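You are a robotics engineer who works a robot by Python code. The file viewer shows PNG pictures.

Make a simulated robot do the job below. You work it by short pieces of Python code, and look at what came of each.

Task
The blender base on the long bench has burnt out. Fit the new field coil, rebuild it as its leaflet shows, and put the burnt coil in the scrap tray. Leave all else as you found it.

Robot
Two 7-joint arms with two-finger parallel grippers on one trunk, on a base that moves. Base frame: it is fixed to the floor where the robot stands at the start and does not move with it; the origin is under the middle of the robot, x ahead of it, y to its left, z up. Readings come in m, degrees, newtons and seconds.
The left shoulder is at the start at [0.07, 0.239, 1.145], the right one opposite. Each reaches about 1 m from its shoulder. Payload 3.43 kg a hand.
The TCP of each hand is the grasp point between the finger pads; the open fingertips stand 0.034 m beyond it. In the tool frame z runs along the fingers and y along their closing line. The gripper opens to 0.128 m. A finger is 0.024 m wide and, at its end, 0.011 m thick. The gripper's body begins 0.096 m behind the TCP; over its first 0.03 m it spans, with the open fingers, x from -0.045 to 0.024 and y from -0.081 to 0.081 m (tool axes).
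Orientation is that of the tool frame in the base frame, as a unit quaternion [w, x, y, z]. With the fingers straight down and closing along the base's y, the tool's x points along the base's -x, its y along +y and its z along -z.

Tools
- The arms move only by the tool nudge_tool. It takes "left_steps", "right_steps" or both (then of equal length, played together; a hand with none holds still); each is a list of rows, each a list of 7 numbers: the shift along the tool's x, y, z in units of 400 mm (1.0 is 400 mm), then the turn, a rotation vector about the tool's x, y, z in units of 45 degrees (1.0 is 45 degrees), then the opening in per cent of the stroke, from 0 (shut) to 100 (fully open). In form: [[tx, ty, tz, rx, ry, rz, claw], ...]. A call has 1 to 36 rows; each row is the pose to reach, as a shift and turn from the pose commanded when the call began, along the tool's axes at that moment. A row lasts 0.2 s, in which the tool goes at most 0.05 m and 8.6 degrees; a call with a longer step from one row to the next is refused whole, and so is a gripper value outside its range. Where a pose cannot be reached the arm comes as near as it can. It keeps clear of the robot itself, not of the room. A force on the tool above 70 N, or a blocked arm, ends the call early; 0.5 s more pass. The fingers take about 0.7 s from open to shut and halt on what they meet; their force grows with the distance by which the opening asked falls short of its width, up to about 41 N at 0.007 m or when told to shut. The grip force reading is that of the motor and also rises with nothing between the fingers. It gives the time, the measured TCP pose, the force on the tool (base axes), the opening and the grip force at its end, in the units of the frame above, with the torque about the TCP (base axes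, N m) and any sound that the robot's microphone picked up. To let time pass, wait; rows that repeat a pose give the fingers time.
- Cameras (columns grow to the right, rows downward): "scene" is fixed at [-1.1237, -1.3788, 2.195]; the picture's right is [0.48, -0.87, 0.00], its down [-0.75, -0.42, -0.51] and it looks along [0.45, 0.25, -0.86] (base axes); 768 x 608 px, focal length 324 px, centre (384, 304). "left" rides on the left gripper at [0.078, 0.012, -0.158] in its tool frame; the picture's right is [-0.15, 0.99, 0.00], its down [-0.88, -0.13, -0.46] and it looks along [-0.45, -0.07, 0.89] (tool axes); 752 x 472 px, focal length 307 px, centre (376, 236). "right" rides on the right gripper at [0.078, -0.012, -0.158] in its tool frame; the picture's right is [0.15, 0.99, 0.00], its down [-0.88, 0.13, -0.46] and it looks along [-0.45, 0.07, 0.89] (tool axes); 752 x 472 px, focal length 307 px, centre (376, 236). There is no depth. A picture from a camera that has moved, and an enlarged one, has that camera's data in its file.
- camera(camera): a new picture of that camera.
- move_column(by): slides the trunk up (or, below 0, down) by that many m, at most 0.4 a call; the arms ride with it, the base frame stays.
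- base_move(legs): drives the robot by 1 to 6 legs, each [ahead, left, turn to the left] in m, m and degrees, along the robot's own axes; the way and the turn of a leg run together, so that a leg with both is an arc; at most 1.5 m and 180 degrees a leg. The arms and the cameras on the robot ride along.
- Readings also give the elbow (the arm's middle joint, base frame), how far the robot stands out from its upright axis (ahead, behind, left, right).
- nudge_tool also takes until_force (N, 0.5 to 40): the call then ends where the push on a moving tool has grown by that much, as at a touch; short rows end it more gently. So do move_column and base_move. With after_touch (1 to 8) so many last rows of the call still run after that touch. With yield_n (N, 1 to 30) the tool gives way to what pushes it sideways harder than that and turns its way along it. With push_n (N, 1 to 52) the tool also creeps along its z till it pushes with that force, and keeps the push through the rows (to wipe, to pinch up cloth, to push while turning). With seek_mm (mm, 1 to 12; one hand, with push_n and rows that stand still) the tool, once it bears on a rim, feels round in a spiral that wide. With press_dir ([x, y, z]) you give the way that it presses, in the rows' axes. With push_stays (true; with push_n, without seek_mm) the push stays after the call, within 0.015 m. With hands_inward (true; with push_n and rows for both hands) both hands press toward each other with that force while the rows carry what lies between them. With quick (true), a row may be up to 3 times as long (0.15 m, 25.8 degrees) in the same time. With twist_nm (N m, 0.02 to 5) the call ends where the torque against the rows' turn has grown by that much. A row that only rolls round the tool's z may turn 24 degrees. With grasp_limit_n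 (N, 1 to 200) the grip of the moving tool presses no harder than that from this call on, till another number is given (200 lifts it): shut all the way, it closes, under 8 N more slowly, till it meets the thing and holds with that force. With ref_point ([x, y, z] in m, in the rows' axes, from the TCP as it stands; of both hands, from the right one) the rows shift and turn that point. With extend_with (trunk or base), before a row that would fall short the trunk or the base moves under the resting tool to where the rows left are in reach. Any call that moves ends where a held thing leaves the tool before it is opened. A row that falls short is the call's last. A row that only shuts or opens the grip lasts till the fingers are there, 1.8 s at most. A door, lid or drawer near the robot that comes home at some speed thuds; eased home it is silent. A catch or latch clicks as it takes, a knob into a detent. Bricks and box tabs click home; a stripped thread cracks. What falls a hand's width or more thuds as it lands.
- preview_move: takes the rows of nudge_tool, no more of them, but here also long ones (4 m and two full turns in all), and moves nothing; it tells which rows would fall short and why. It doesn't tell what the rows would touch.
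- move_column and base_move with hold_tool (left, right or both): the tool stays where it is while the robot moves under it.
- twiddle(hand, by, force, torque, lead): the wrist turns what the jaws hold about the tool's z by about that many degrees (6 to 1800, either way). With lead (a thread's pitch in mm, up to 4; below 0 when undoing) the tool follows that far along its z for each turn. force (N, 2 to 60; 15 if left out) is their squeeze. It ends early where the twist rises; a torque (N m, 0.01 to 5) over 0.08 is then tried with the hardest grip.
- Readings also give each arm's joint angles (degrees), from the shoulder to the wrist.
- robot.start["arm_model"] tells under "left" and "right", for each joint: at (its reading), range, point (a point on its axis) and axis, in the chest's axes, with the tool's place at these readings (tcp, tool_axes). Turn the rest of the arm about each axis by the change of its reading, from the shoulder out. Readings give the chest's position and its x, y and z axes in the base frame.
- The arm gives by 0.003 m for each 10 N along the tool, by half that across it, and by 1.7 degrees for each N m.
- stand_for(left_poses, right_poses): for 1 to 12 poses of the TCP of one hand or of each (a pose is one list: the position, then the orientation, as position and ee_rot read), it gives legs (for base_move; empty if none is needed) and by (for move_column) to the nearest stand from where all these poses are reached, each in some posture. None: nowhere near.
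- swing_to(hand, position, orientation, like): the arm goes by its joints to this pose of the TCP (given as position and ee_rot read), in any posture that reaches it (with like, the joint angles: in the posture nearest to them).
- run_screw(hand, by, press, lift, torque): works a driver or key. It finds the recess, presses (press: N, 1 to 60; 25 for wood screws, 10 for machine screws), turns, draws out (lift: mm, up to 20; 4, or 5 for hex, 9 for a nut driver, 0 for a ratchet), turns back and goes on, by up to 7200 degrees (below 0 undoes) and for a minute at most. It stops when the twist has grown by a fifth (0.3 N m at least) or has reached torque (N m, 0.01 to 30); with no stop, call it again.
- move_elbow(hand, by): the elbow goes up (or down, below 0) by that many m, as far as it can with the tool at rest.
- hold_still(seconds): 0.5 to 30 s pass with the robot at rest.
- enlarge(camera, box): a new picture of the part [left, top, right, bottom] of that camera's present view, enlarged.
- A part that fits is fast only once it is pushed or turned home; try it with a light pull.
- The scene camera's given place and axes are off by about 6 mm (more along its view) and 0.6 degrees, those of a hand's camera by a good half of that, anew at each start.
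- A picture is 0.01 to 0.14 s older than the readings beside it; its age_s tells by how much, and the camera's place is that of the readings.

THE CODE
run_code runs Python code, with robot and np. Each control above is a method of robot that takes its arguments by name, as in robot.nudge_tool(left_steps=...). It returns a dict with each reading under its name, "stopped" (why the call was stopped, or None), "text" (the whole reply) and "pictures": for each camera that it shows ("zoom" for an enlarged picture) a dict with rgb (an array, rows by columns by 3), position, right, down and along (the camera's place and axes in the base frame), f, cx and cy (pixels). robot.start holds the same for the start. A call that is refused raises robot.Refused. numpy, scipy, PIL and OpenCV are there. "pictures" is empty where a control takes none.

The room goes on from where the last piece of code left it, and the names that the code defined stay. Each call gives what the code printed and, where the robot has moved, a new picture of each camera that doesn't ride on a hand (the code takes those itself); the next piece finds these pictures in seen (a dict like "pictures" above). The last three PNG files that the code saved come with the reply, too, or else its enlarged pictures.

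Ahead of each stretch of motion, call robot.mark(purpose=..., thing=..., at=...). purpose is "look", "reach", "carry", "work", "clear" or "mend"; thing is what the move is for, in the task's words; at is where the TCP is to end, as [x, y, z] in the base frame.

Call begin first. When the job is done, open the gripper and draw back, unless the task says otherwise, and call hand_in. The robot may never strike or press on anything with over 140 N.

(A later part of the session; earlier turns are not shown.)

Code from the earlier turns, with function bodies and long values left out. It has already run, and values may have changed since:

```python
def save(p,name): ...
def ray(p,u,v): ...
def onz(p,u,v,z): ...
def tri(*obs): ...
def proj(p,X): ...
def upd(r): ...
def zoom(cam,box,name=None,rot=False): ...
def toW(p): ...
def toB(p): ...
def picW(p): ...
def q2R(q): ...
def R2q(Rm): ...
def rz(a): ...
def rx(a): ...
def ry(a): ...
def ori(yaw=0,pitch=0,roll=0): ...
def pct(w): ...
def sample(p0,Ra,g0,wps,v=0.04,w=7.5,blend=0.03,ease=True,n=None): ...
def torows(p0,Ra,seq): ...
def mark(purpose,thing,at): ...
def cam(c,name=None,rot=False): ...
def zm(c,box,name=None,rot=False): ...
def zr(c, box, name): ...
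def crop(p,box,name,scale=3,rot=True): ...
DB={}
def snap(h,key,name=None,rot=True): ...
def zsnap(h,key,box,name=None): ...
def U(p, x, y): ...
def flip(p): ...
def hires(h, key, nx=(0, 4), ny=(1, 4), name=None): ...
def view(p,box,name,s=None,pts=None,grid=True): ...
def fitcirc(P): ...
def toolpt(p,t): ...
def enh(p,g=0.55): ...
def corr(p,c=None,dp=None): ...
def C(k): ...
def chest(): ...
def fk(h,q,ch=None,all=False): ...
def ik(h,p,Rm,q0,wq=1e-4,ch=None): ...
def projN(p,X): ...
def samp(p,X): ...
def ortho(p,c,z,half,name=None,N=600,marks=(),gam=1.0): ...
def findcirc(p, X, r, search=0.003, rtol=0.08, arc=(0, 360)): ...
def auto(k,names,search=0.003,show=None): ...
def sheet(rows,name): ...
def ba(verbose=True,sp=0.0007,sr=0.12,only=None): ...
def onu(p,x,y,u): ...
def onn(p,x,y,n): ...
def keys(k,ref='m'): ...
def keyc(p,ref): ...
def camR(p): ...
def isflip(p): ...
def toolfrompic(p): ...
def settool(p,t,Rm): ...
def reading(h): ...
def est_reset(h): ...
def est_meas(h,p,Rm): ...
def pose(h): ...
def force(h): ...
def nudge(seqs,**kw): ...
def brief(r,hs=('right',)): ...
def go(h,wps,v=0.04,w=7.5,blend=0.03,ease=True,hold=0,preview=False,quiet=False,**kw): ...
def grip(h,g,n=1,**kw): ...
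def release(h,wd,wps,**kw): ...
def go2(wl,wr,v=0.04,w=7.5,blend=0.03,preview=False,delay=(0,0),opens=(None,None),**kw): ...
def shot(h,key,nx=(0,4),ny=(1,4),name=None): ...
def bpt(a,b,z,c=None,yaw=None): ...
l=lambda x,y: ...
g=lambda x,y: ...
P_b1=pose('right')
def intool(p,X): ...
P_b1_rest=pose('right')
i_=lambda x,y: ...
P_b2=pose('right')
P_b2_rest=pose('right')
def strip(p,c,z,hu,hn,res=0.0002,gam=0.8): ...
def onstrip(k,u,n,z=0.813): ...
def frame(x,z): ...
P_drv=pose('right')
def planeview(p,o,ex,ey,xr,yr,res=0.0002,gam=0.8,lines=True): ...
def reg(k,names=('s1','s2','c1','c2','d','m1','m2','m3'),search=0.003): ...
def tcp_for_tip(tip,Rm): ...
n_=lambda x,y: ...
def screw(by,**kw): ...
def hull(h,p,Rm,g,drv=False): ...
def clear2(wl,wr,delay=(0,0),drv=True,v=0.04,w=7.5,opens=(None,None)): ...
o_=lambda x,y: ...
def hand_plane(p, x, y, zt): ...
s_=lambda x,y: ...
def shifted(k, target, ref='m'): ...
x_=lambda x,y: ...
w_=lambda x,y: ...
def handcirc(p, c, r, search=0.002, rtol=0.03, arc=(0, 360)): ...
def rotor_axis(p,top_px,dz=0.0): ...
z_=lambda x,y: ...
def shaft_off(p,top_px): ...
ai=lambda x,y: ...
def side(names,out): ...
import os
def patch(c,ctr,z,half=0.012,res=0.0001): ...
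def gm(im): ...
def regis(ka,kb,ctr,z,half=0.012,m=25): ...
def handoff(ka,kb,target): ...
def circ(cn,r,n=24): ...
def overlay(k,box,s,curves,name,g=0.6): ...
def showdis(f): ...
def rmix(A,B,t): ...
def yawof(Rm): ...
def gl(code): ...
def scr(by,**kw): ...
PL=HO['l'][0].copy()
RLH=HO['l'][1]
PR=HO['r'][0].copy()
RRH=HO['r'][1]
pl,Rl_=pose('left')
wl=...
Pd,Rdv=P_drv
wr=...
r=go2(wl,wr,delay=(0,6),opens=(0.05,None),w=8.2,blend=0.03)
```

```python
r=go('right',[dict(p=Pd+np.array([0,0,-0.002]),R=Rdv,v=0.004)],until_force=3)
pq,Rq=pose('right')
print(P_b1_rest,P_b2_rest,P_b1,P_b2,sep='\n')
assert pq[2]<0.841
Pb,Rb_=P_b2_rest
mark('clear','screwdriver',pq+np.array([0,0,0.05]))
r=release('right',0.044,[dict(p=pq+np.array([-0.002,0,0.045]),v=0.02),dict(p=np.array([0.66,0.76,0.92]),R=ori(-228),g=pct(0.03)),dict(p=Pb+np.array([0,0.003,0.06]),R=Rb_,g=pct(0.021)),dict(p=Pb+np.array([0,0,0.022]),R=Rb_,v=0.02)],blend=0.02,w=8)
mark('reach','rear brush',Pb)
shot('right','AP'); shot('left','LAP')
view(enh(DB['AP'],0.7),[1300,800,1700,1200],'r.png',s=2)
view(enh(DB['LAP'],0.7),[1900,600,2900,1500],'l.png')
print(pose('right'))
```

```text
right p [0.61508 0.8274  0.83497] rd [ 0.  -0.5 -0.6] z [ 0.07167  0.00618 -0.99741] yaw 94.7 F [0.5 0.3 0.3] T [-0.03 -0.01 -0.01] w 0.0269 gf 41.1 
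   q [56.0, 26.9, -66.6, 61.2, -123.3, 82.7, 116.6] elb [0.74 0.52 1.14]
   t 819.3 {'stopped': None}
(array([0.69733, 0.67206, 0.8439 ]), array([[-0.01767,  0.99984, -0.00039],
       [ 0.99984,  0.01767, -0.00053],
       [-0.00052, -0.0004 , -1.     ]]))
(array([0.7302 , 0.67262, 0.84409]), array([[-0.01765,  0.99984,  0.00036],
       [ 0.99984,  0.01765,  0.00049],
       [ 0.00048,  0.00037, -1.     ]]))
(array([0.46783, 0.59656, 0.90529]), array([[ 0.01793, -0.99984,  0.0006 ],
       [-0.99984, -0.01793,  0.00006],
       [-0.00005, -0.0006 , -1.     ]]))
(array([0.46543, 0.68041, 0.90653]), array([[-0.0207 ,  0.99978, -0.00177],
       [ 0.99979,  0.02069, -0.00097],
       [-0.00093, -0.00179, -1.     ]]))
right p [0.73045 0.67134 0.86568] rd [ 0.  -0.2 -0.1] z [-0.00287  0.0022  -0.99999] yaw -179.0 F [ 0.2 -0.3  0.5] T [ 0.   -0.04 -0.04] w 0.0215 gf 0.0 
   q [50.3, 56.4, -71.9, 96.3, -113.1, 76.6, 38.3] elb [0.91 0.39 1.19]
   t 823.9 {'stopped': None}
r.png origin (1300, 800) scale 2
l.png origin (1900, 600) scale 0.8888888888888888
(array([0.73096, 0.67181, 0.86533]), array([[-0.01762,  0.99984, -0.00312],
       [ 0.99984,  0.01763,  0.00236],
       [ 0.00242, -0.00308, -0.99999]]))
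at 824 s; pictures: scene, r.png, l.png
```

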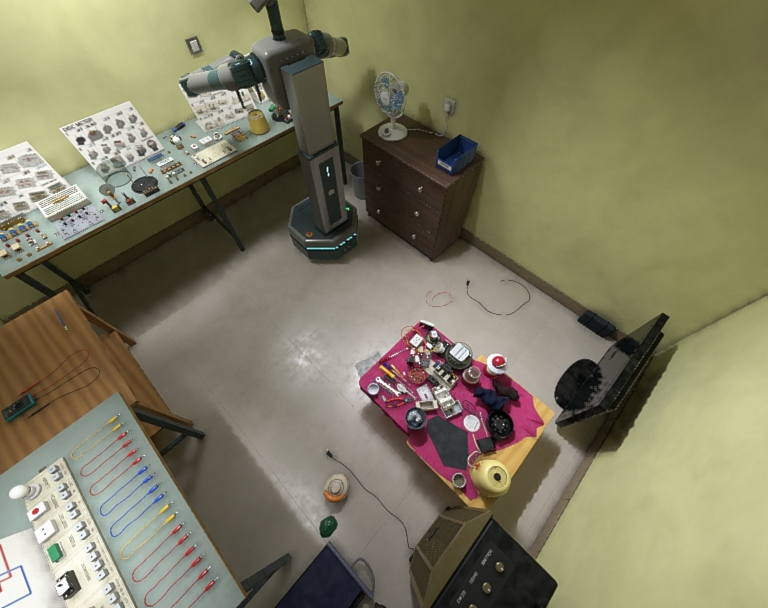

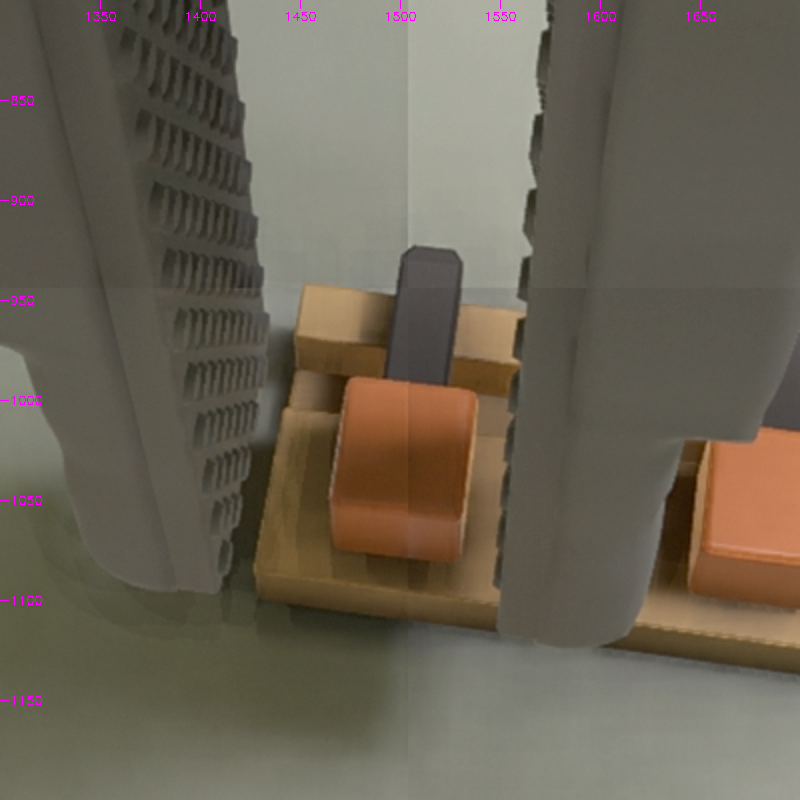

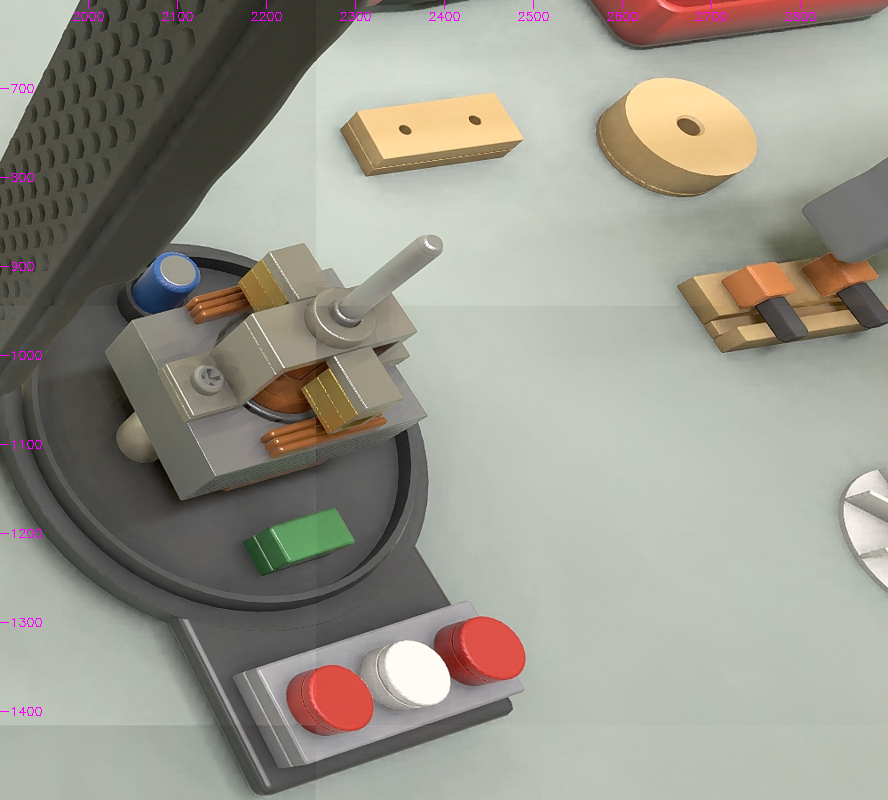

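```python
c=corr(DB['LAP'])
view(enh(DB['LAP'],0.7),[2090,985,2180,1075],'a.png',s=7)
c4=corr(DB['L4']); x,y=proj(c4,np.array([0.4385,0.638,0.868]))
view(enh(DB['L4'],0.7),[int(x)-55,int(y)-55,int(x)+55,int(y)+55],'b.png',s=5.7)
side(['a.png','b.png'],'cmp.png')
view(enh(DB['J'],0.7),[1400,820,1620,1080],'a.png',s=3)
view(enh(DB['AP'],0.7),[1400,860,1620,1120],'b.png',s=3)
side(['a.png','b.png'],'cmp2.png')
os.remove('a.png');os.remove('b.png')
try: print(keys('LAP'), keys('L4'))
except Exception as e: print(e)
cA=corr(DB['AN'])
print('shaft',tri((c,2385,874),(cA,1488.5,893)))
for nm,px in [('coil FL',(2141,1129)),('coil RL',(2051,960)),('coil FR',(2379,1068))]:
    print(nm,onz(c,*px,0.859))
for nm,px in [('coil RR',(1439,747)),('coil FR',(1582,746)),('coil RL',(1447,929)),('coil FL',(1582,930))]:
    print(nm,onz(cA,*px,0.859))
```

```text
a.png origin (2090, 985) scale 7
b.png origin (2170, 838) scale 5.7
a.png origin (1400, 820) scale 3
b.png origin (1400, 860) scale 3
LAP keys [0.46479 0.54662 0.8415 ] span 0.0491 yaw 1.85 centre [0.46181 0.63887] [0.45, 0.86, 1.09]
L4 keys [0.46742 0.54527 0.8415 ] span 0.0499 yaw 1.03 centre [0.46576 0.63755] [0.86, 1.15, 0.95]
(array([0.46181, 0.63887]), np.float64(1.8505217930329747)) (array([0.46576, 0.63755]), np.float64(1.0295689469170943))
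shaft (array([0.47682, 0.64004, 0.93332]), [0.00014322418321561175, 0.00014322418321577966])
coil FL [0.44395 0.61012 0.859  ]
coil RL [0.43749 0.66135 0.859  ]
coil FR [0.51387 0.61752 0.859  ]
coil RR [0.50932 0.67102 0.859  ]
coil FR [0.51595 0.61779 0.859  ]
coil RL [0.43841 0.66185 0.859  ]
coil FL [0.44506 0.60924 0.859  ]
at 824 s; pictures: cmp.png, cmp2.png
```

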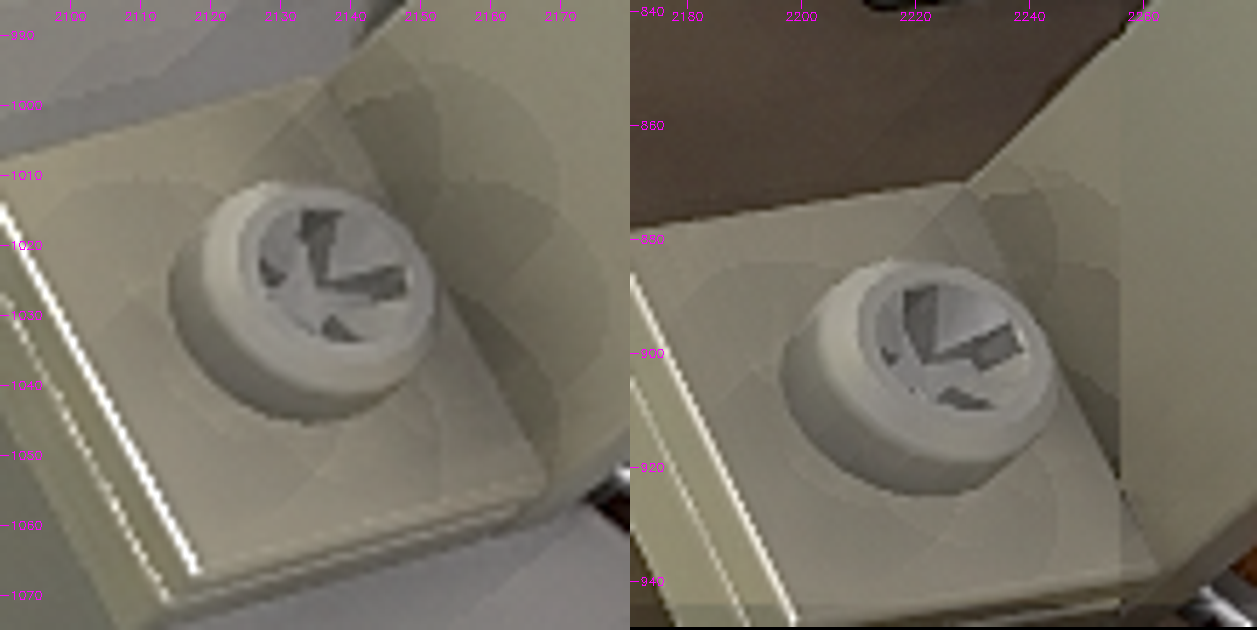

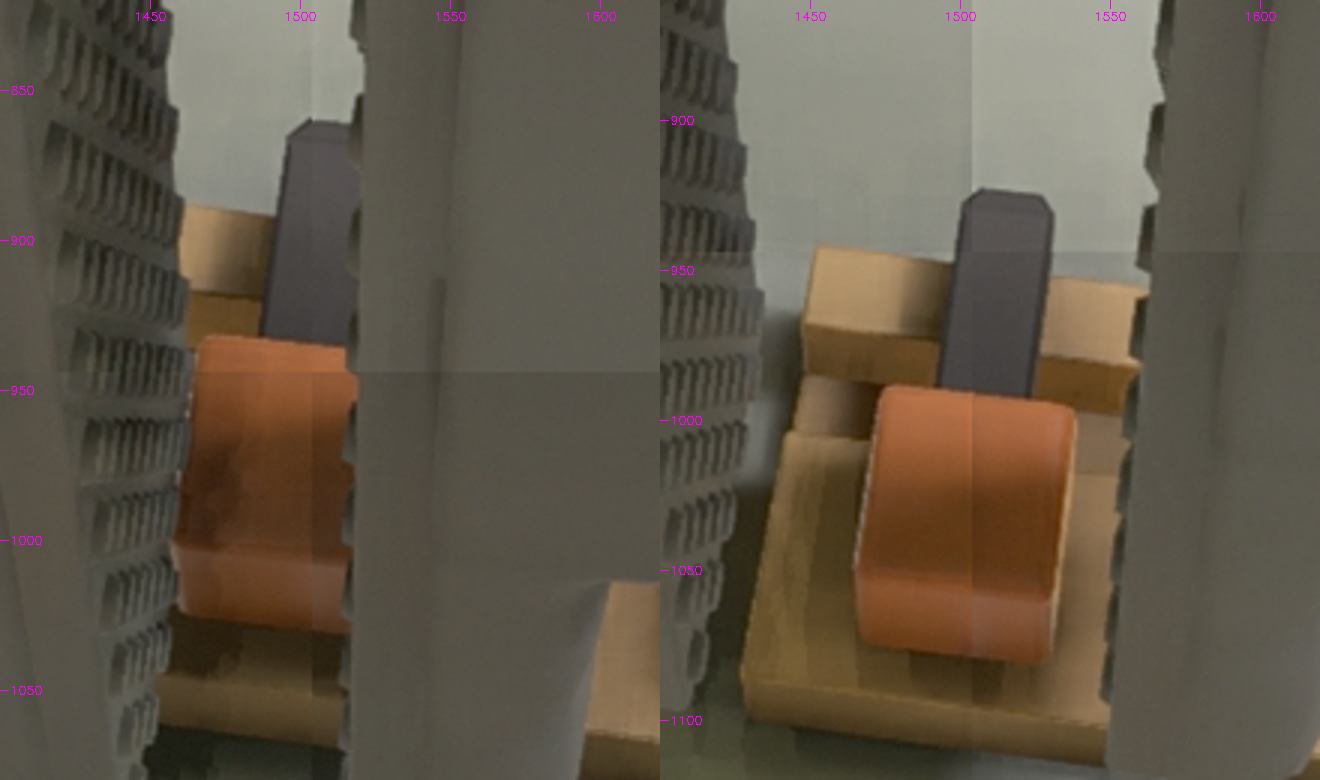

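```python
AX=np.array([0.4769,0.6400]); YAW=7.1
cJ=corr(DB['J']); cP=corr(DB['AP'])
print('J ',onz(cJ,1466,932,0.8186),onz(cJ,1457.5,1001,0.8186),onz(cJ,1503.5,860,0.815))
print('AP',onz(cP,1474,989,0.8186),onz(cP,1465,1049,0.8186),onz(cP,1507,923,0.815))
A=[onz(cP,*q,0.8186) for q in [(1474,989),(1538,995.5),(1532,1058),(1465,1049)]]
print(np.array(A),np.mean(A,0))
tJ=DB['J']['tool']; print(tJ[0])
for k in ['I1','I2','G1','G3']:
    view(enh(DB[k],0.7),[1400,760,1620,1060],k+'.png',s=2)
side(['I1.png','I2.png','G1.png','G3.png'],'cmp.png')
for k in ['I1','I2','G1','G3']: os.remove(k+'.png')
```

```text
J  [0.73682 0.65715 0.8186 ] [0.73593 0.66981 0.8186 ] [0.73329 0.64021 0.815  ]
AP [0.73631 0.65725 0.8186 ] [0.73584 0.66905 0.8186 ] [0.7329  0.64099 0.815  ]
[[0.73631 0.65725 0.8186 ]
 [0.72464 0.65662 0.8186 ]
 [0.72385 0.66879 0.8186 ]
 [0.73584 0.66905 0.8186 ]] [0.73016 0.66293 0.8186 ]
[0.73033 0.67242 0.84439]
I1.png origin (1400, 760) scale 2
I2.png origin (1400, 760) scale 2
G1.png origin (1400, 760) scale 2
G3.png origin (1400, 760) scale 2
at 824 s; pictures: cmp.png
```

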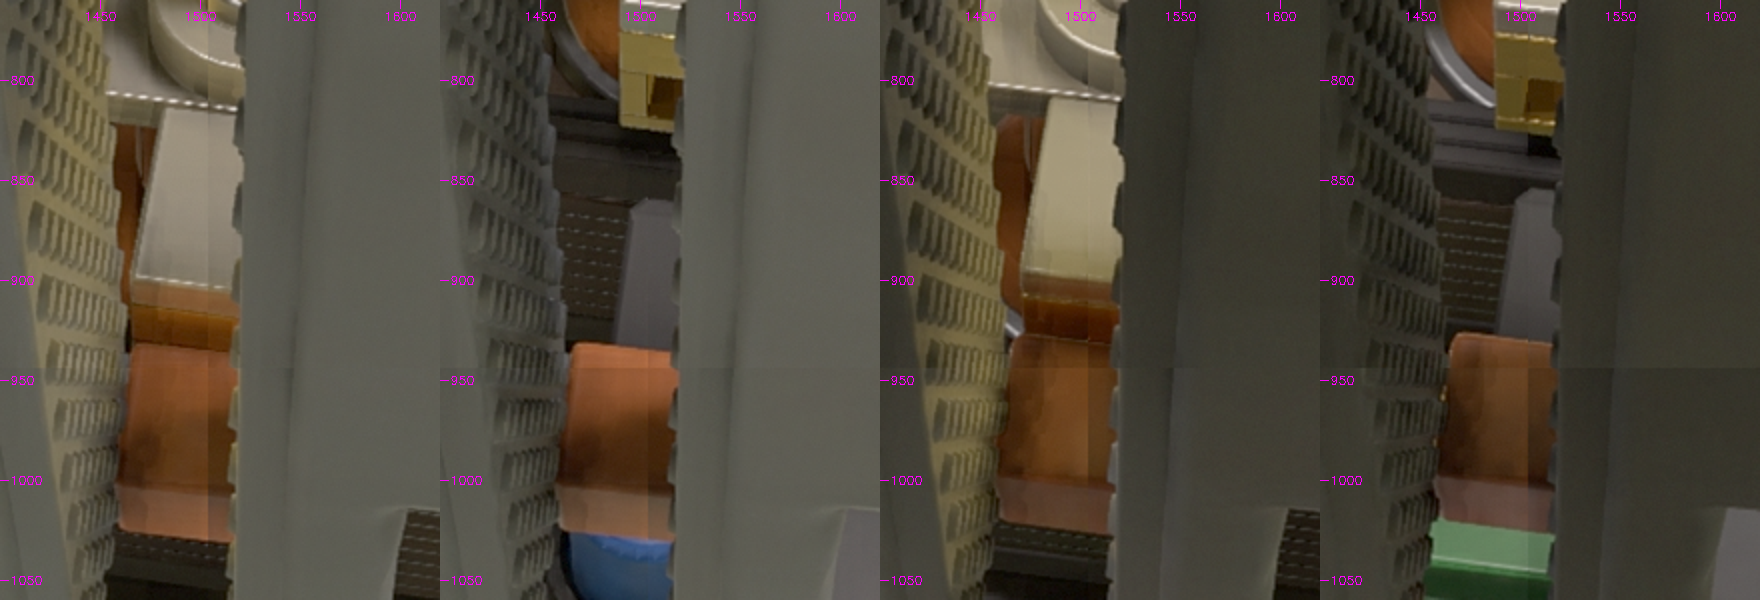

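```python
Pg=np.array([0.7301,0.6725,0.8443])
r=go('right',[dict(p=np.array([Pg[0],Pg[1],0.856]),R=Rb_,v=0.008),dict(p=Pg,R=Rb_,v=0.006)],blend=0.004)
r=grip('right',0)
assert 0.0100<r['right_gripper_width']<0.012
def mframe(yaw): 
    a_=np.radians(yaw); return np.array([np.cos(a_),np.sin(a_),0]),np.array([-np.sin(a_),np.cos(a_),0])
mu,mn=mframe(YAW); AX3=np.array([AX[0],AX[1],0])
Rrear=ori(-180+YAW)
Ps=AX3-0.0006*mu+0.0689*mn+np.array([0,0,0.9067])
mark('carry','rear brush',Ps-0.027*mn)
pq,Rq=pose('right')
r=go('right',[dict(p=pq+np.array([0,0,0.03]),v=0.015),dict(p=np.array([0.64,0.70,0.915]),R=ori(-176)),dict(p=Ps+0.03*mu+0.012*mn+np.array([0,0,0.003]),R=Rrear),dict(p=Ps,R=Rrear,v=0.015)],blend=0.02)
shot('right','AQ'); shot('left','LAQ')
view(enh(DB['AQ'],0.7),[1420,720,1580,1040],'a.png',s=3)
view(enh(DB['I2'],0.7),[1420,720,1580,1040],'b.png',s=3)
side(['a.png','b.png'],'cmp.png')
os.remove('a.png');os.remove('b.png')
view(enh(DB['LAQ'],0.7),[2080,740,2380,1000],'l.png',s=3)
print(pose('right'))
```

```text
right p [0.73013 0.67277 0.84437] rd [0.1 0.5 0.1] z [-0.00085  0.00113 -1.     ] yaw -179.0 F [ 0.3 -0.   0.3] T [-0.02 -0.02  0.01] w 0.0215 gf 0.0 
   q [50.0, 55.3, -73.9, 94.0, -113.7, 74.1, 38.0] elb [0.91 0.4  1.19]
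   t 825.3 {'stopped': None}
right p [0.7302  0.67298 0.8443 ] rd [ 0.2  0.6 -0.2] z [-0.0021   0.00061 -1.     ] yaw -179.0 F [-0.4 -0.1  0.1] T [-0.   -0.02  0.01] w 0.0108 gf 41.1 
   q [50.0, 55.2, -73.8, 93.7, -113.6, 74.0, 37.8] elb [0.91 0.4  1.19]
   t 825.9 {'stopped': None, 'left_mean force': [-0.19, -0.19, -0.11], 'right_mean force': [-0.06, 0.26, 0.55]}
right p [0.46748 0.70753 0.90615] rd [-0.1 -0.3 -0.2] z [-0.00075  0.0005  -1.     ] yaw -172.9 F [-0.   0.4 -0.8] T [ 0.01 -0.01  0.01] w 0.0108 gf 41.0 
   q [58.4, 29.0, -75.5, 95.5, -117.6, 90.5, 55.7] elb [0.75 0.52 1.16]
   t 828.9 {'stopped': None}
a.png origin (1420, 720) scale 3
b.png origin (1420, 720) scale 3
l.png origin (2080, 740) scale 3
(array([0.46759, 0.70763, 0.90635]), array([[-0.12455,  0.99221, -0.00045],
       [ 0.99221,  0.12455,  0.00001],
       [ 0.00006, -0.00044, -1.     ]]))
at 829 s; pictures: scene, cmp.png, l.png
```

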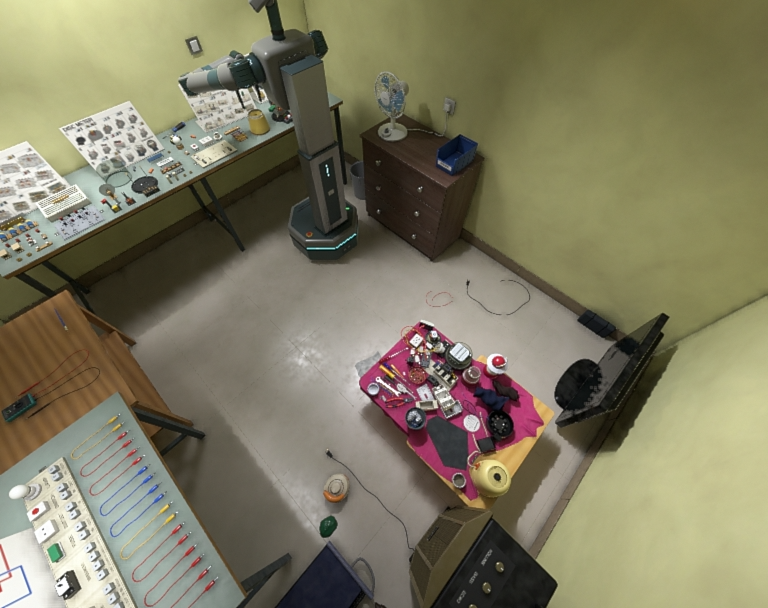

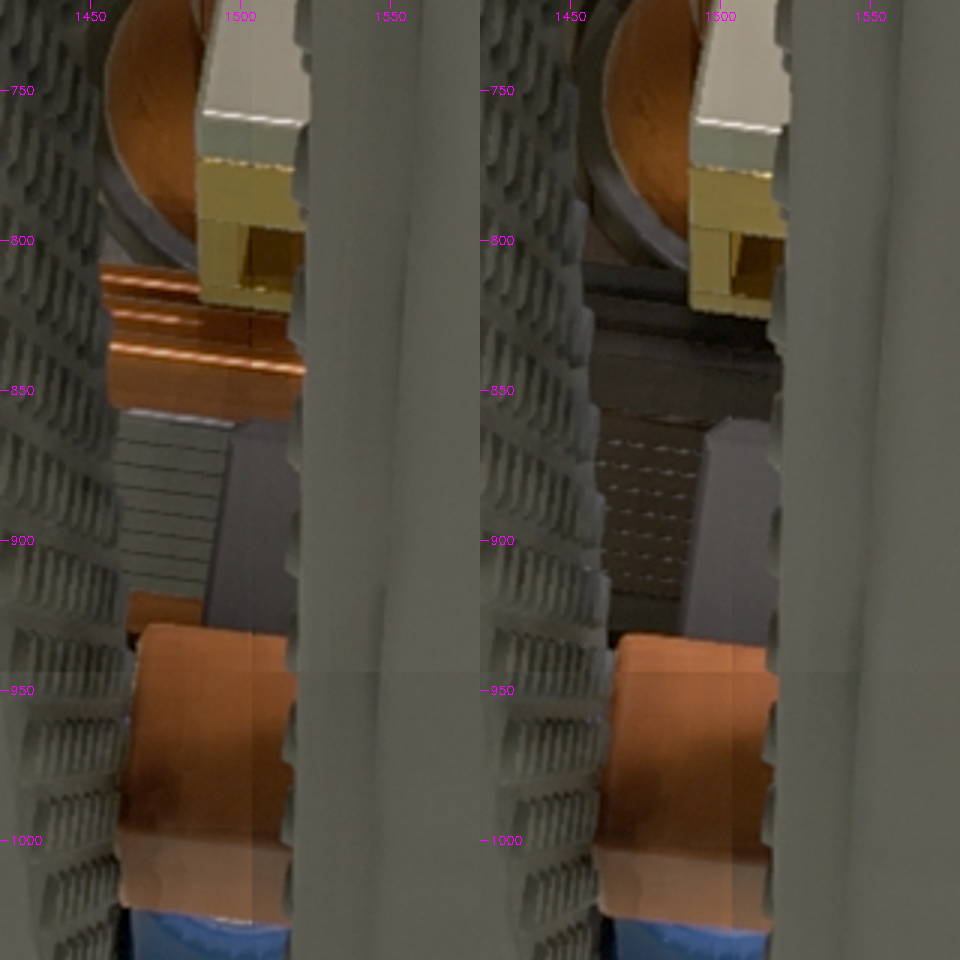

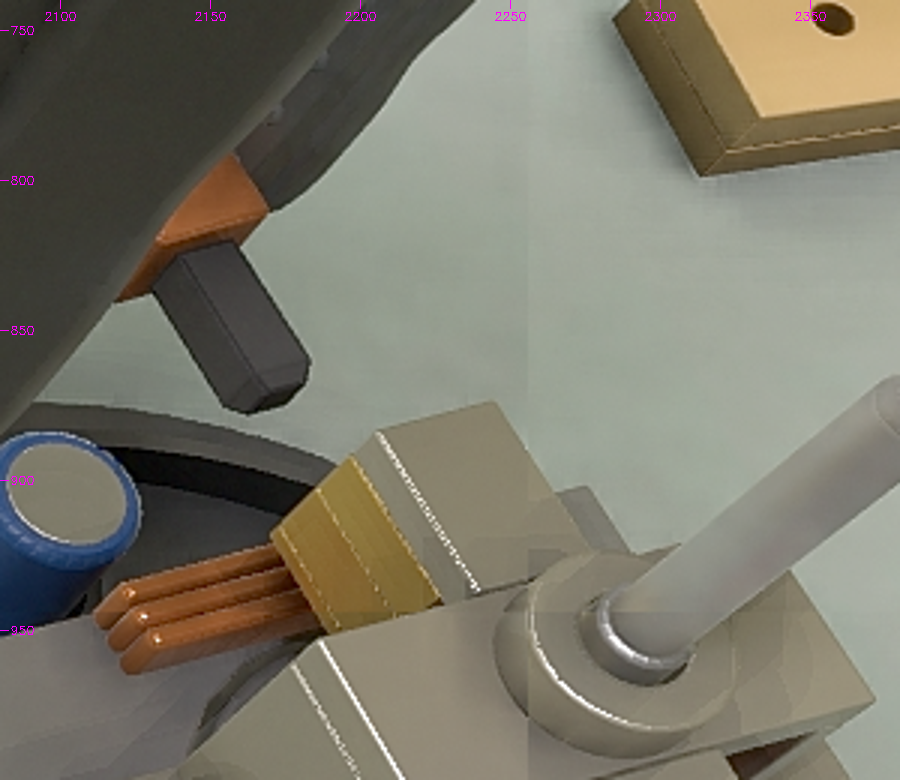

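```python
view(enh(DB['LAQ'],0.6),[2110,780,2270,930],'l.png',s=6)
view(enh(DB['AQ'],0.55),[1460,745,1540,945],'a.png',s=5)
view(enh(DB['I2'],0.55),[1460,745,1540,945],'b.png',s=5)
side(['a.png','b.png'],'cmp.png')
c4=corr(DB['L4']); x,y=proj(c4,np.array([0.465,0.675,0.8755]))
view(enh(DB['L4'],0.6),[int(x)-80,int(y)-90,int(x)+110,int(y)+70],'l4.png',s=5)
os.remove('a.png');os.remove('b.png')
```

```text
l.png origin (2110, 780) scale 6
a.png origin (1460, 745) scale 5
b.png origin (1460, 745) scale 5
l4.png origin (2206, 633) scale 5
at 829 s; pictures: l.png, cmp.png, l4.png
```

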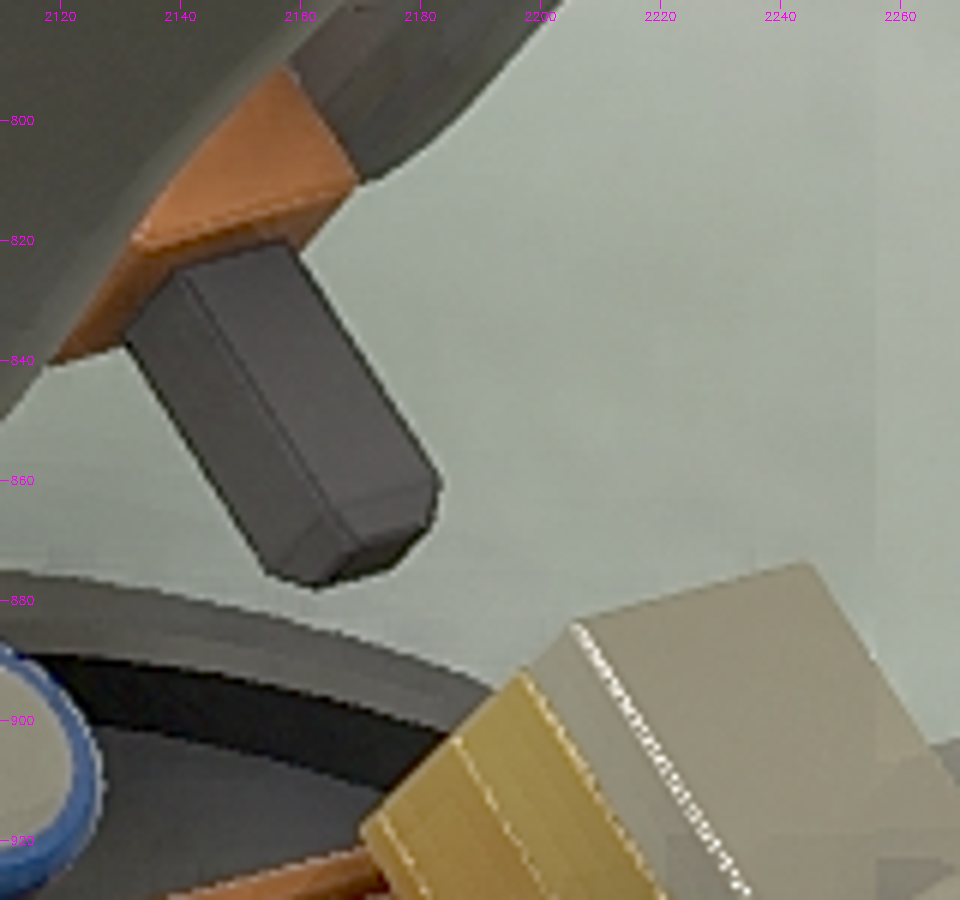

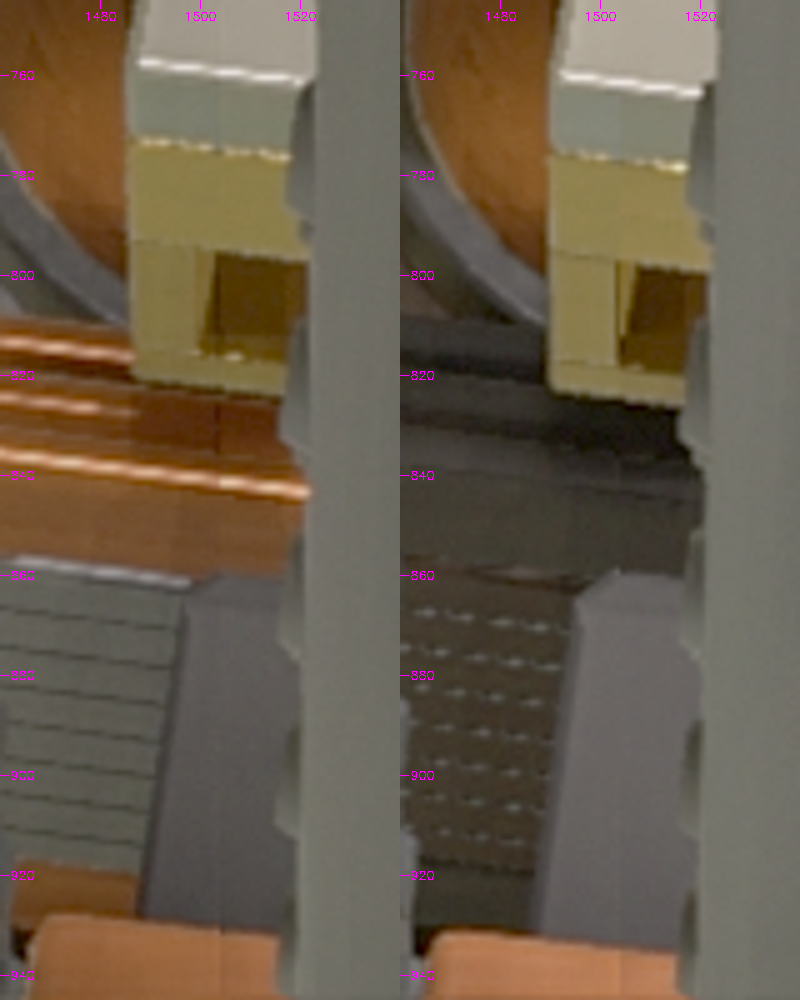

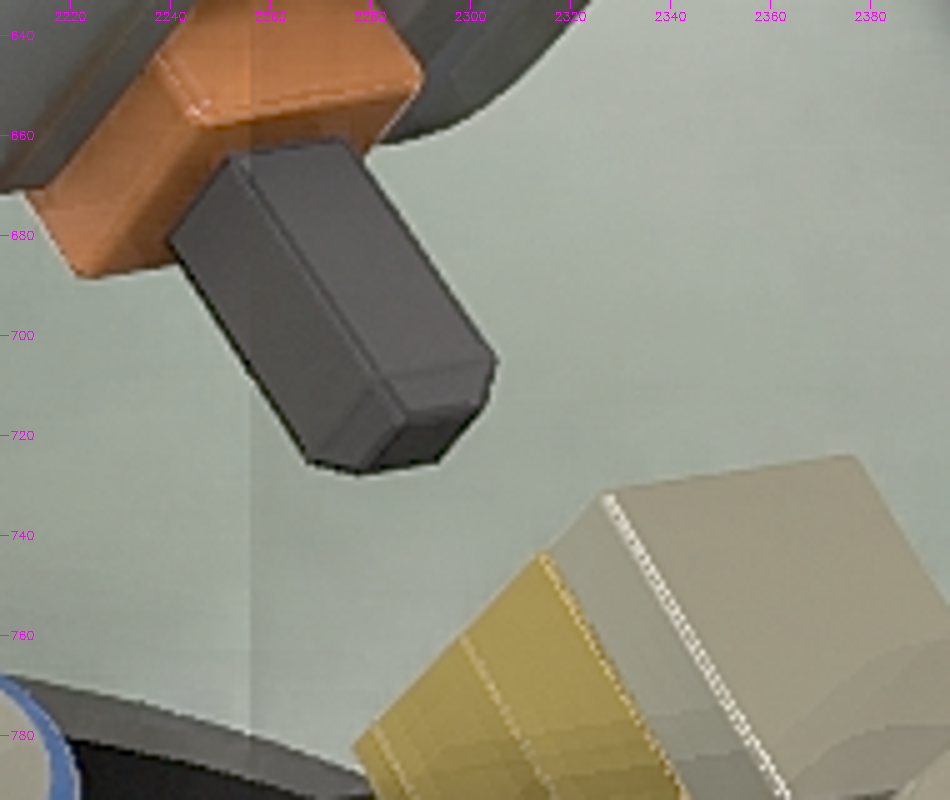

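```python
def T2(kl,kr,a,b):
    X,e=tri((corr(DB[kl]),*a),(corr(DB[kr]),*b)); return X,e[0]
def rep(kl,kr,yaw,hold,tipc,cap,base=None):
    u_,n_=mframe(yaw)
    H,e1=T2(kl,kr,*hold);Tp,e2=T2(kl,kr,*tipc);C,e3=T2(kl,kr,*cap)
    f=lambda v:np.round(np.array([v@u_,v@n_,v[2]])*1000,2)
    print(kl,'holder',H,'tip-holder',f(Tp-H),'cap-holder',f(C-H),'tip-cap',f(Tp-C),np.round(np.array([e1,e2,e3])*1000,2))
rep('LAQ','AQ',YAW,((2244.7,873.5),(1486,757.5)),((2183.3,860.3),(1496.8,865.5)),((2169.8,809.8),(1466.8,929)))
rep('L4','I2',1.2,((2377,724),(1490,760)),((2305.3,704.5),(1495.2,864.5)),((2290.5,648.5),(1466,931.5)))
# holder hole geometry from the left camera: side wall lines
cl=corr(DB['LAQ']); 
H,_=T2('LAQ','AQ',(2244.7,873.5),(1486,757.5))
def onplane(c,x,y,P,nrm):
    a=onz(c,x,y,0.8);b=onz(c,x,y,0.9); t_=((P-a)@nrm)/((b-a)@nrm); return a+t_*(b-a)
for q in [(2205,883.5),(2197,892),(2185.5,903),(2173,916),(2170,918.5)]:
    X=onplane(cl,*q,H,mn); print(q,np.round((X-H)@mu*1000,2),X[2])
cr=corr(DB['AQ'])
for q in [(1486,773),(1486,793),(1486,814),(1486,820.5),(1499.5,794.5),(1499.5,815.5)]:
    X=onplane(cr,*q,H,mn); print(q,np.round((X-H)@mu*1000,2),X[2])
Tp,_=T2('LAQ','AQ',(2183.3,860.3),(1496.8,865.5))
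for q in [(2183.3,860.3),(2164.5,864.7),(2154,875.3)]:
    X=onplane(cl,*q,Tp,mn); print('carbon',q,np.round((X-H)@mu*1000,2),X[2])
```

```text
LAQ holder [0.47962 0.66527 0.89037] tip-holder [ -3.71  13.21 -12.82] cap-holder [ -0.98  27.84 -10.1 ] tip-cap [ -2.73 -14.63  -2.73] [0.54 0.43 0.58]
L4 holder [0.47237 0.66311 0.88928] tip-holder [ -3.03  14.23 -10.54] cap-holder [-0.41 28.9  -8.85] tip-cap [ -2.62 -14.66  -1.69] [0.32 0.3  0.4 ]
(2205, 883.5) -12.59 0.8908666267080464
(2197, 892) -12.38 0.8862817928293
(2185.5, 903) -12.55 0.8803895911929165
(2173, 916) -12.33 0.8729615729867438
(2170, 918.5) -12.53 0.8716180936740617
(1486, 773) 0.42 0.8864190666693587
(1486, 793) 0.51 0.8802725221888652
(1486, 814) 0.61 0.8734683893718241
(1486, 820.5) 0.64 0.8712850196666765
(1499.5, 794.5) -1.91 0.880326988499621
(1499.5, 815.5) -1.88 0.8735311892757157
carbon (2183.3, 860.3) -4.46 0.8779288466599701
carbon (2164.5, 864.7) -10.33 0.8781489822402816
carbon (2154, 875.3) -10.63 0.8725243005927069
at 829 s; pictures: none, as the robot has not moved
```

```python
def pitch(k,yaw,Tp,edges):
    u_,n_=mframe(yaw); c=corr(DB[k])
    for (a,b,du_) in edges:
        P=Tp+du_*u_
        A=onplane(c,*a,P,u_);B=onplane(c,*b,P,u_); d=B-A
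        print(k,'len',round(abs(d@n_)*1000,1),'pitch',round(np.degrees(np.arctan2(d[2],abs(d@n_))),2),'z',round(B[2],5))
pitch('LAQ',YAW,Tp,[((2139.5,825.5),(2164.5,864.7),-0.0058),((2130.5,837),(2154,875.3),-0.0058),((2160,822.5),(2183.3,860.3),0)])
pitch('LAQ',YAW,H,[((2206,884),(2235,929.5),-0.0125),((2197.5,892),(2221,929.5),-0.0125)])
T4,_=T2('L4','I2',(2305.3,704.5),(1495.2,864.5)); H4,_=T2('L4','I2',(2377,724),(1490,760))
pitch('L4',1.2,T4,[((2252.5,664.5),(2281.5,709),-0.0058),((2239.5,680.5),(2267.5,725.5),-0.0058),((2276,661.5),(2305.3,704.5),0)])
pitch('L4',1.2,H4,[((2327,732),(2364,792.5),-0.0125),((2314,743.5),(2343.5,792.5),-0.0125)])
```

```text
LAQ len 13.6 pitch 2.13 z 0.87706
LAQ len 13.3 pitch 1.17 z 0.87101
LAQ len 12.9 pitch 0.31 z 0.87696
LAQ len 14.1 pitch 1.32 z 0.8913
LAQ len 11.7 pitch 1.05 z 0.88682
L4 len 13.9 pitch 3.72 z 0.87827
L4 len 14.0 pitch 2.98 z 0.87232
L4 len 13.6 pitch 4.36 z 0.87839
L4 len 16.0 pitch 1.16 z 0.89023
L4 len 13.1 pitch 1.17 z 0.88564
at 829 s; pictures: none, as the robot has not moved
```

```python
E=onz(cr,1496.8,865.5,0.8777); Hh=onplane(cr,1499.5,794.5,H,mn); Ho=onplane(cr,1486,793,H,mn)
print('carbon edge - hole edge (u) mm',(E-Hh)@mu*1000,' carbon edge - outer edge',(E-Ho)@mu*1000,'gap n',(E-Hh)@mn*1000)
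# left camera: with u of the carbon known, its height
for du_ in (0,):
    Pq=E+np.array([0,0,0]); 
    Hl_=H  # holder corner
    off=(E-Ho)@mu
    Xo=onplane(cl,2244.7,873.5,H,mn)
    for q,o in [((2183.3,860.3),0),((2164.5,864.7),-0.0058),((2154,875.3),-0.0058)]:
        X=onplane(cl,*q,Xo+(off+o)*mu,mu); print(q,'z',round(X[2],5),'n',round((X-Xo)@mn*1000,2))
    for q in [(2185.5,903),(2173,916)]:
        X=onplane(cl,*q,Xo-0.0125*mu,mu); print('hole',q,'z',round(X[2],5),'n',round((X-Xo)@mn*1000,2))
```

```text
carbon edge - hole edge (u) mm -1.467696216714225  carbon edge - outer edge -3.8903249700595235 gap n 12.97543265243651
(2183.3, 860.3) z 0.87843 n 13.0
(2164.5, 864.7) z 0.87857 n 13.03
(2154, 875.3) z 0.87255 n 13.2
hole (2185.5, 903) z 0.88159 n -0.45
hole (2173, 916) z 0.8745 n -0.56
at 829 s; pictures: none, as the robot has not moved
```

```python
pq,Rq=pose('right')
P1=pq+0.00085*mu+np.array([0,0,0.0012])
mark('carry','rear brush',P1-0.027*mn)
r=go('right',[dict(p=P1-0.005*mn,v=0.004),dict(p=P1-0.0295*mn,v=0.003)],until_force=3,blend=0.002)
p2,_=pose('right'); print('went',(P1-p2)@mn*1000,(p2-P1)@mu*1000,(p2-P1)[2]*1000)
shot('right','AQ1'); shot('left','LAQ1')
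view(enh(DB['AQ1'],0.7),[1420,780,1580,1040],'a.png',s=3)
view(enh(DB['I1'],0.7),[1420,780,1580,1040],'b.png',s=3)
side(['a.png','b.png'],'cmp.png')
os.remove('a.png');os.remove('b.png')
view(enh(DB['LAQ1'],0.7),[2080,740,2380,1000],'l.png',s=3)
```

```text
right p [0.47133 0.68138 0.90708] rd [-0.8 -0.1 -1. ] z [-0.00087  0.00092 -1.     ] yaw -172.8 F [-1.5  2.   0.1] T [ 0.03 -0.01 -0.01] w 0.0108 gf 41.4 
   q [57.8, 31.4, -76.6, 101.2, -117.8, 90.7, 59.3] elb [0.77 0.51 1.15]
   t 831.9 {'stopped': "stopped in row 11 (right hand): the force on the tool changed by as much as was asked; the commanded pose now lies on the row's line, as far along as the tool got"}
went 26.518169350468124 -0.3812413370836577 -0.47769351775484026
a.png origin (1420, 780) scale 3
b.png origin (1420, 780) scale 3
l.png origin (2080, 740) scale 3
at 832 s; pictures: scene, cmp.png, l.png
```

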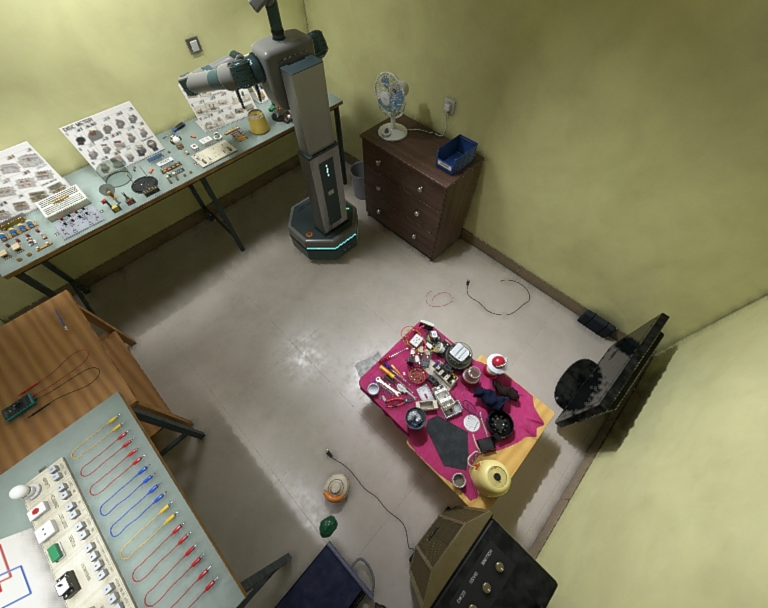

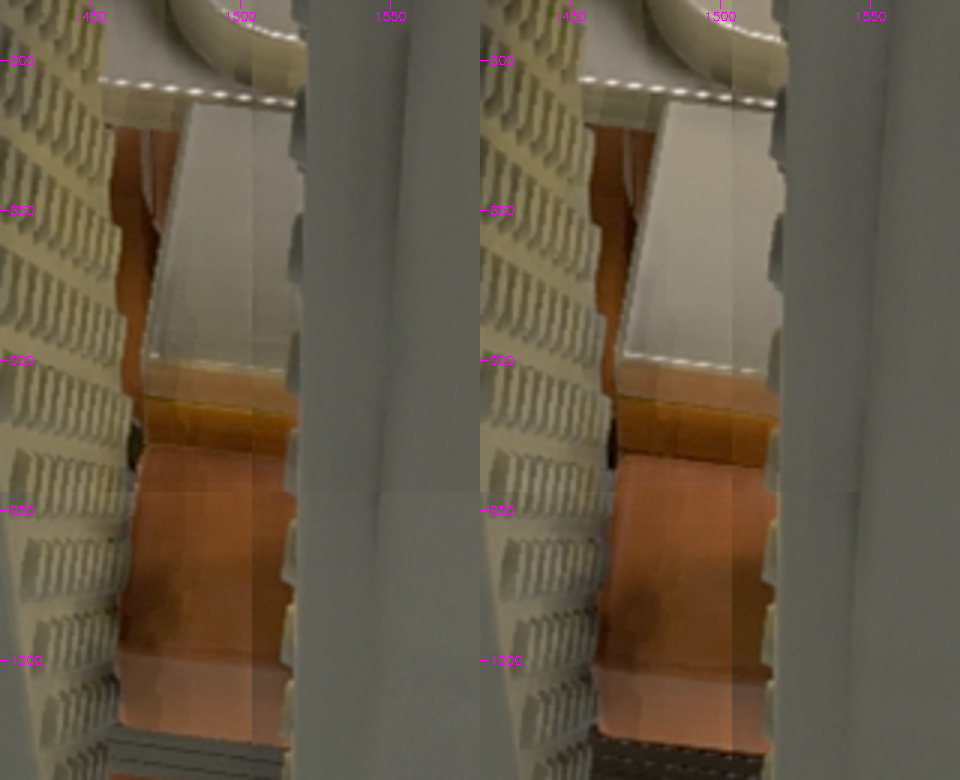

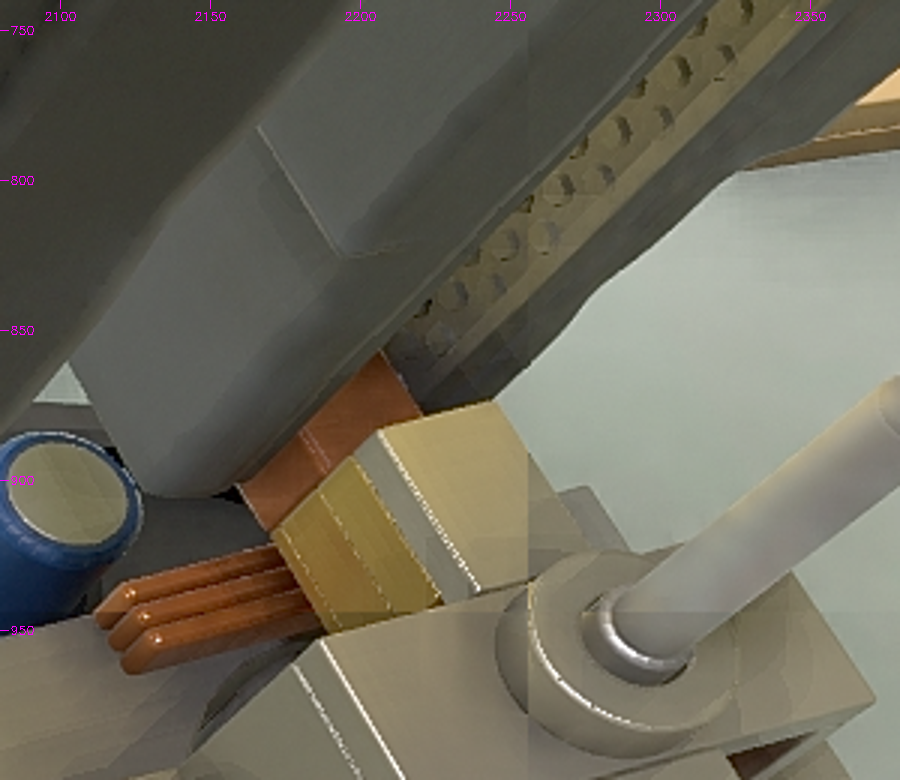

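```python
print([l for l in r['text'].splitlines() if not l.startswith(('left','right','chest','trunk','stands','robot'))])
pq,Rq=pose('right'); P_b2_in=(pq.copy(),Rq.copy())
Pb,Rb_=P_b1_rest
mark('clear','rear brush',pq+np.array([0,0,0.03]))
r=release('right',0.021,[dict(p=pq+0.003*mn+np.array([0,0,0.028]),v=0.015),dict(p=np.array([0.53,0.70,0.945]),R=ori(-174)),dict(p=Pb+np.array([-0.01,0.002,0.06]),R=Rb_),dict(p=Pb+np.array([0,0,0.022]),R=Rb_,v=0.02)],blend=0.015)
mark('reach','front brush',Pb)
shot('right','AR'); shot('left','LAR')
view(enh(DB['H1'],0.7),[1400,820,1620,1080],'a.png',s=3)
view(enh(DB['AR'],0.7),[1400,860,1620,1120],'b.png',s=3)
side(['a.png','b.png'],'cmp.png')
os.remove('a.png');os.remove('b.png')
view(enh(DB['LAR'],0.7),[2080,780,2380,1040],'a.png',s=2.5)
c3=corr(DB['L3']); x,y=proj(c3,np.array([0.466,0.665,0.8755]))
view(enh(DB['L3'],0.7),[int(x)-150,int(y)-130,int(x)+200,int(y)+170],'b.png',s=2.15)
side(['a.png','b.png'],'cmp2.png')
os.remove('a.png');os.remove('b.png')
print(pose('right'))
```

```text
['clock: 831.9', "stopped in row 11 (right hand): the force on the tool changed by as much as was asked; the commanded pose now lies on the row's line, as far along as the tool got"]
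right p [0.69874 0.67061 0.86736] rd [ 0.8 -0.7  0.8] z [ 0.00103 -0.00126 -1.     ] yaw -179.0 F [-0.2 -0.6 -0.1] T [-0.   -0.02 -0.04] w 0.0206 gf 0.1 
   q [50.7, 53.8, -72.4, 98.5, -114.8, 78.8, 42.6] elb [0.9  0.41 1.18]
   t 835.1 {'stopped': None}
a.png origin (1400, 820) scale 3
b.png origin (1400, 860) scale 3
a.png origin (2080, 780) scale 2.5
b.png origin (2157, 632) scale 2.15
(array([0.69869, 0.67045, 0.86743]), array([[-0.01832,  0.99983,  0.00153],
       [ 0.99983,  0.01833, -0.00102],
       [-0.00105,  0.00151, -1.     ]]))
at 835 s; pictures: scene, cmp.png, cmp2.png
```

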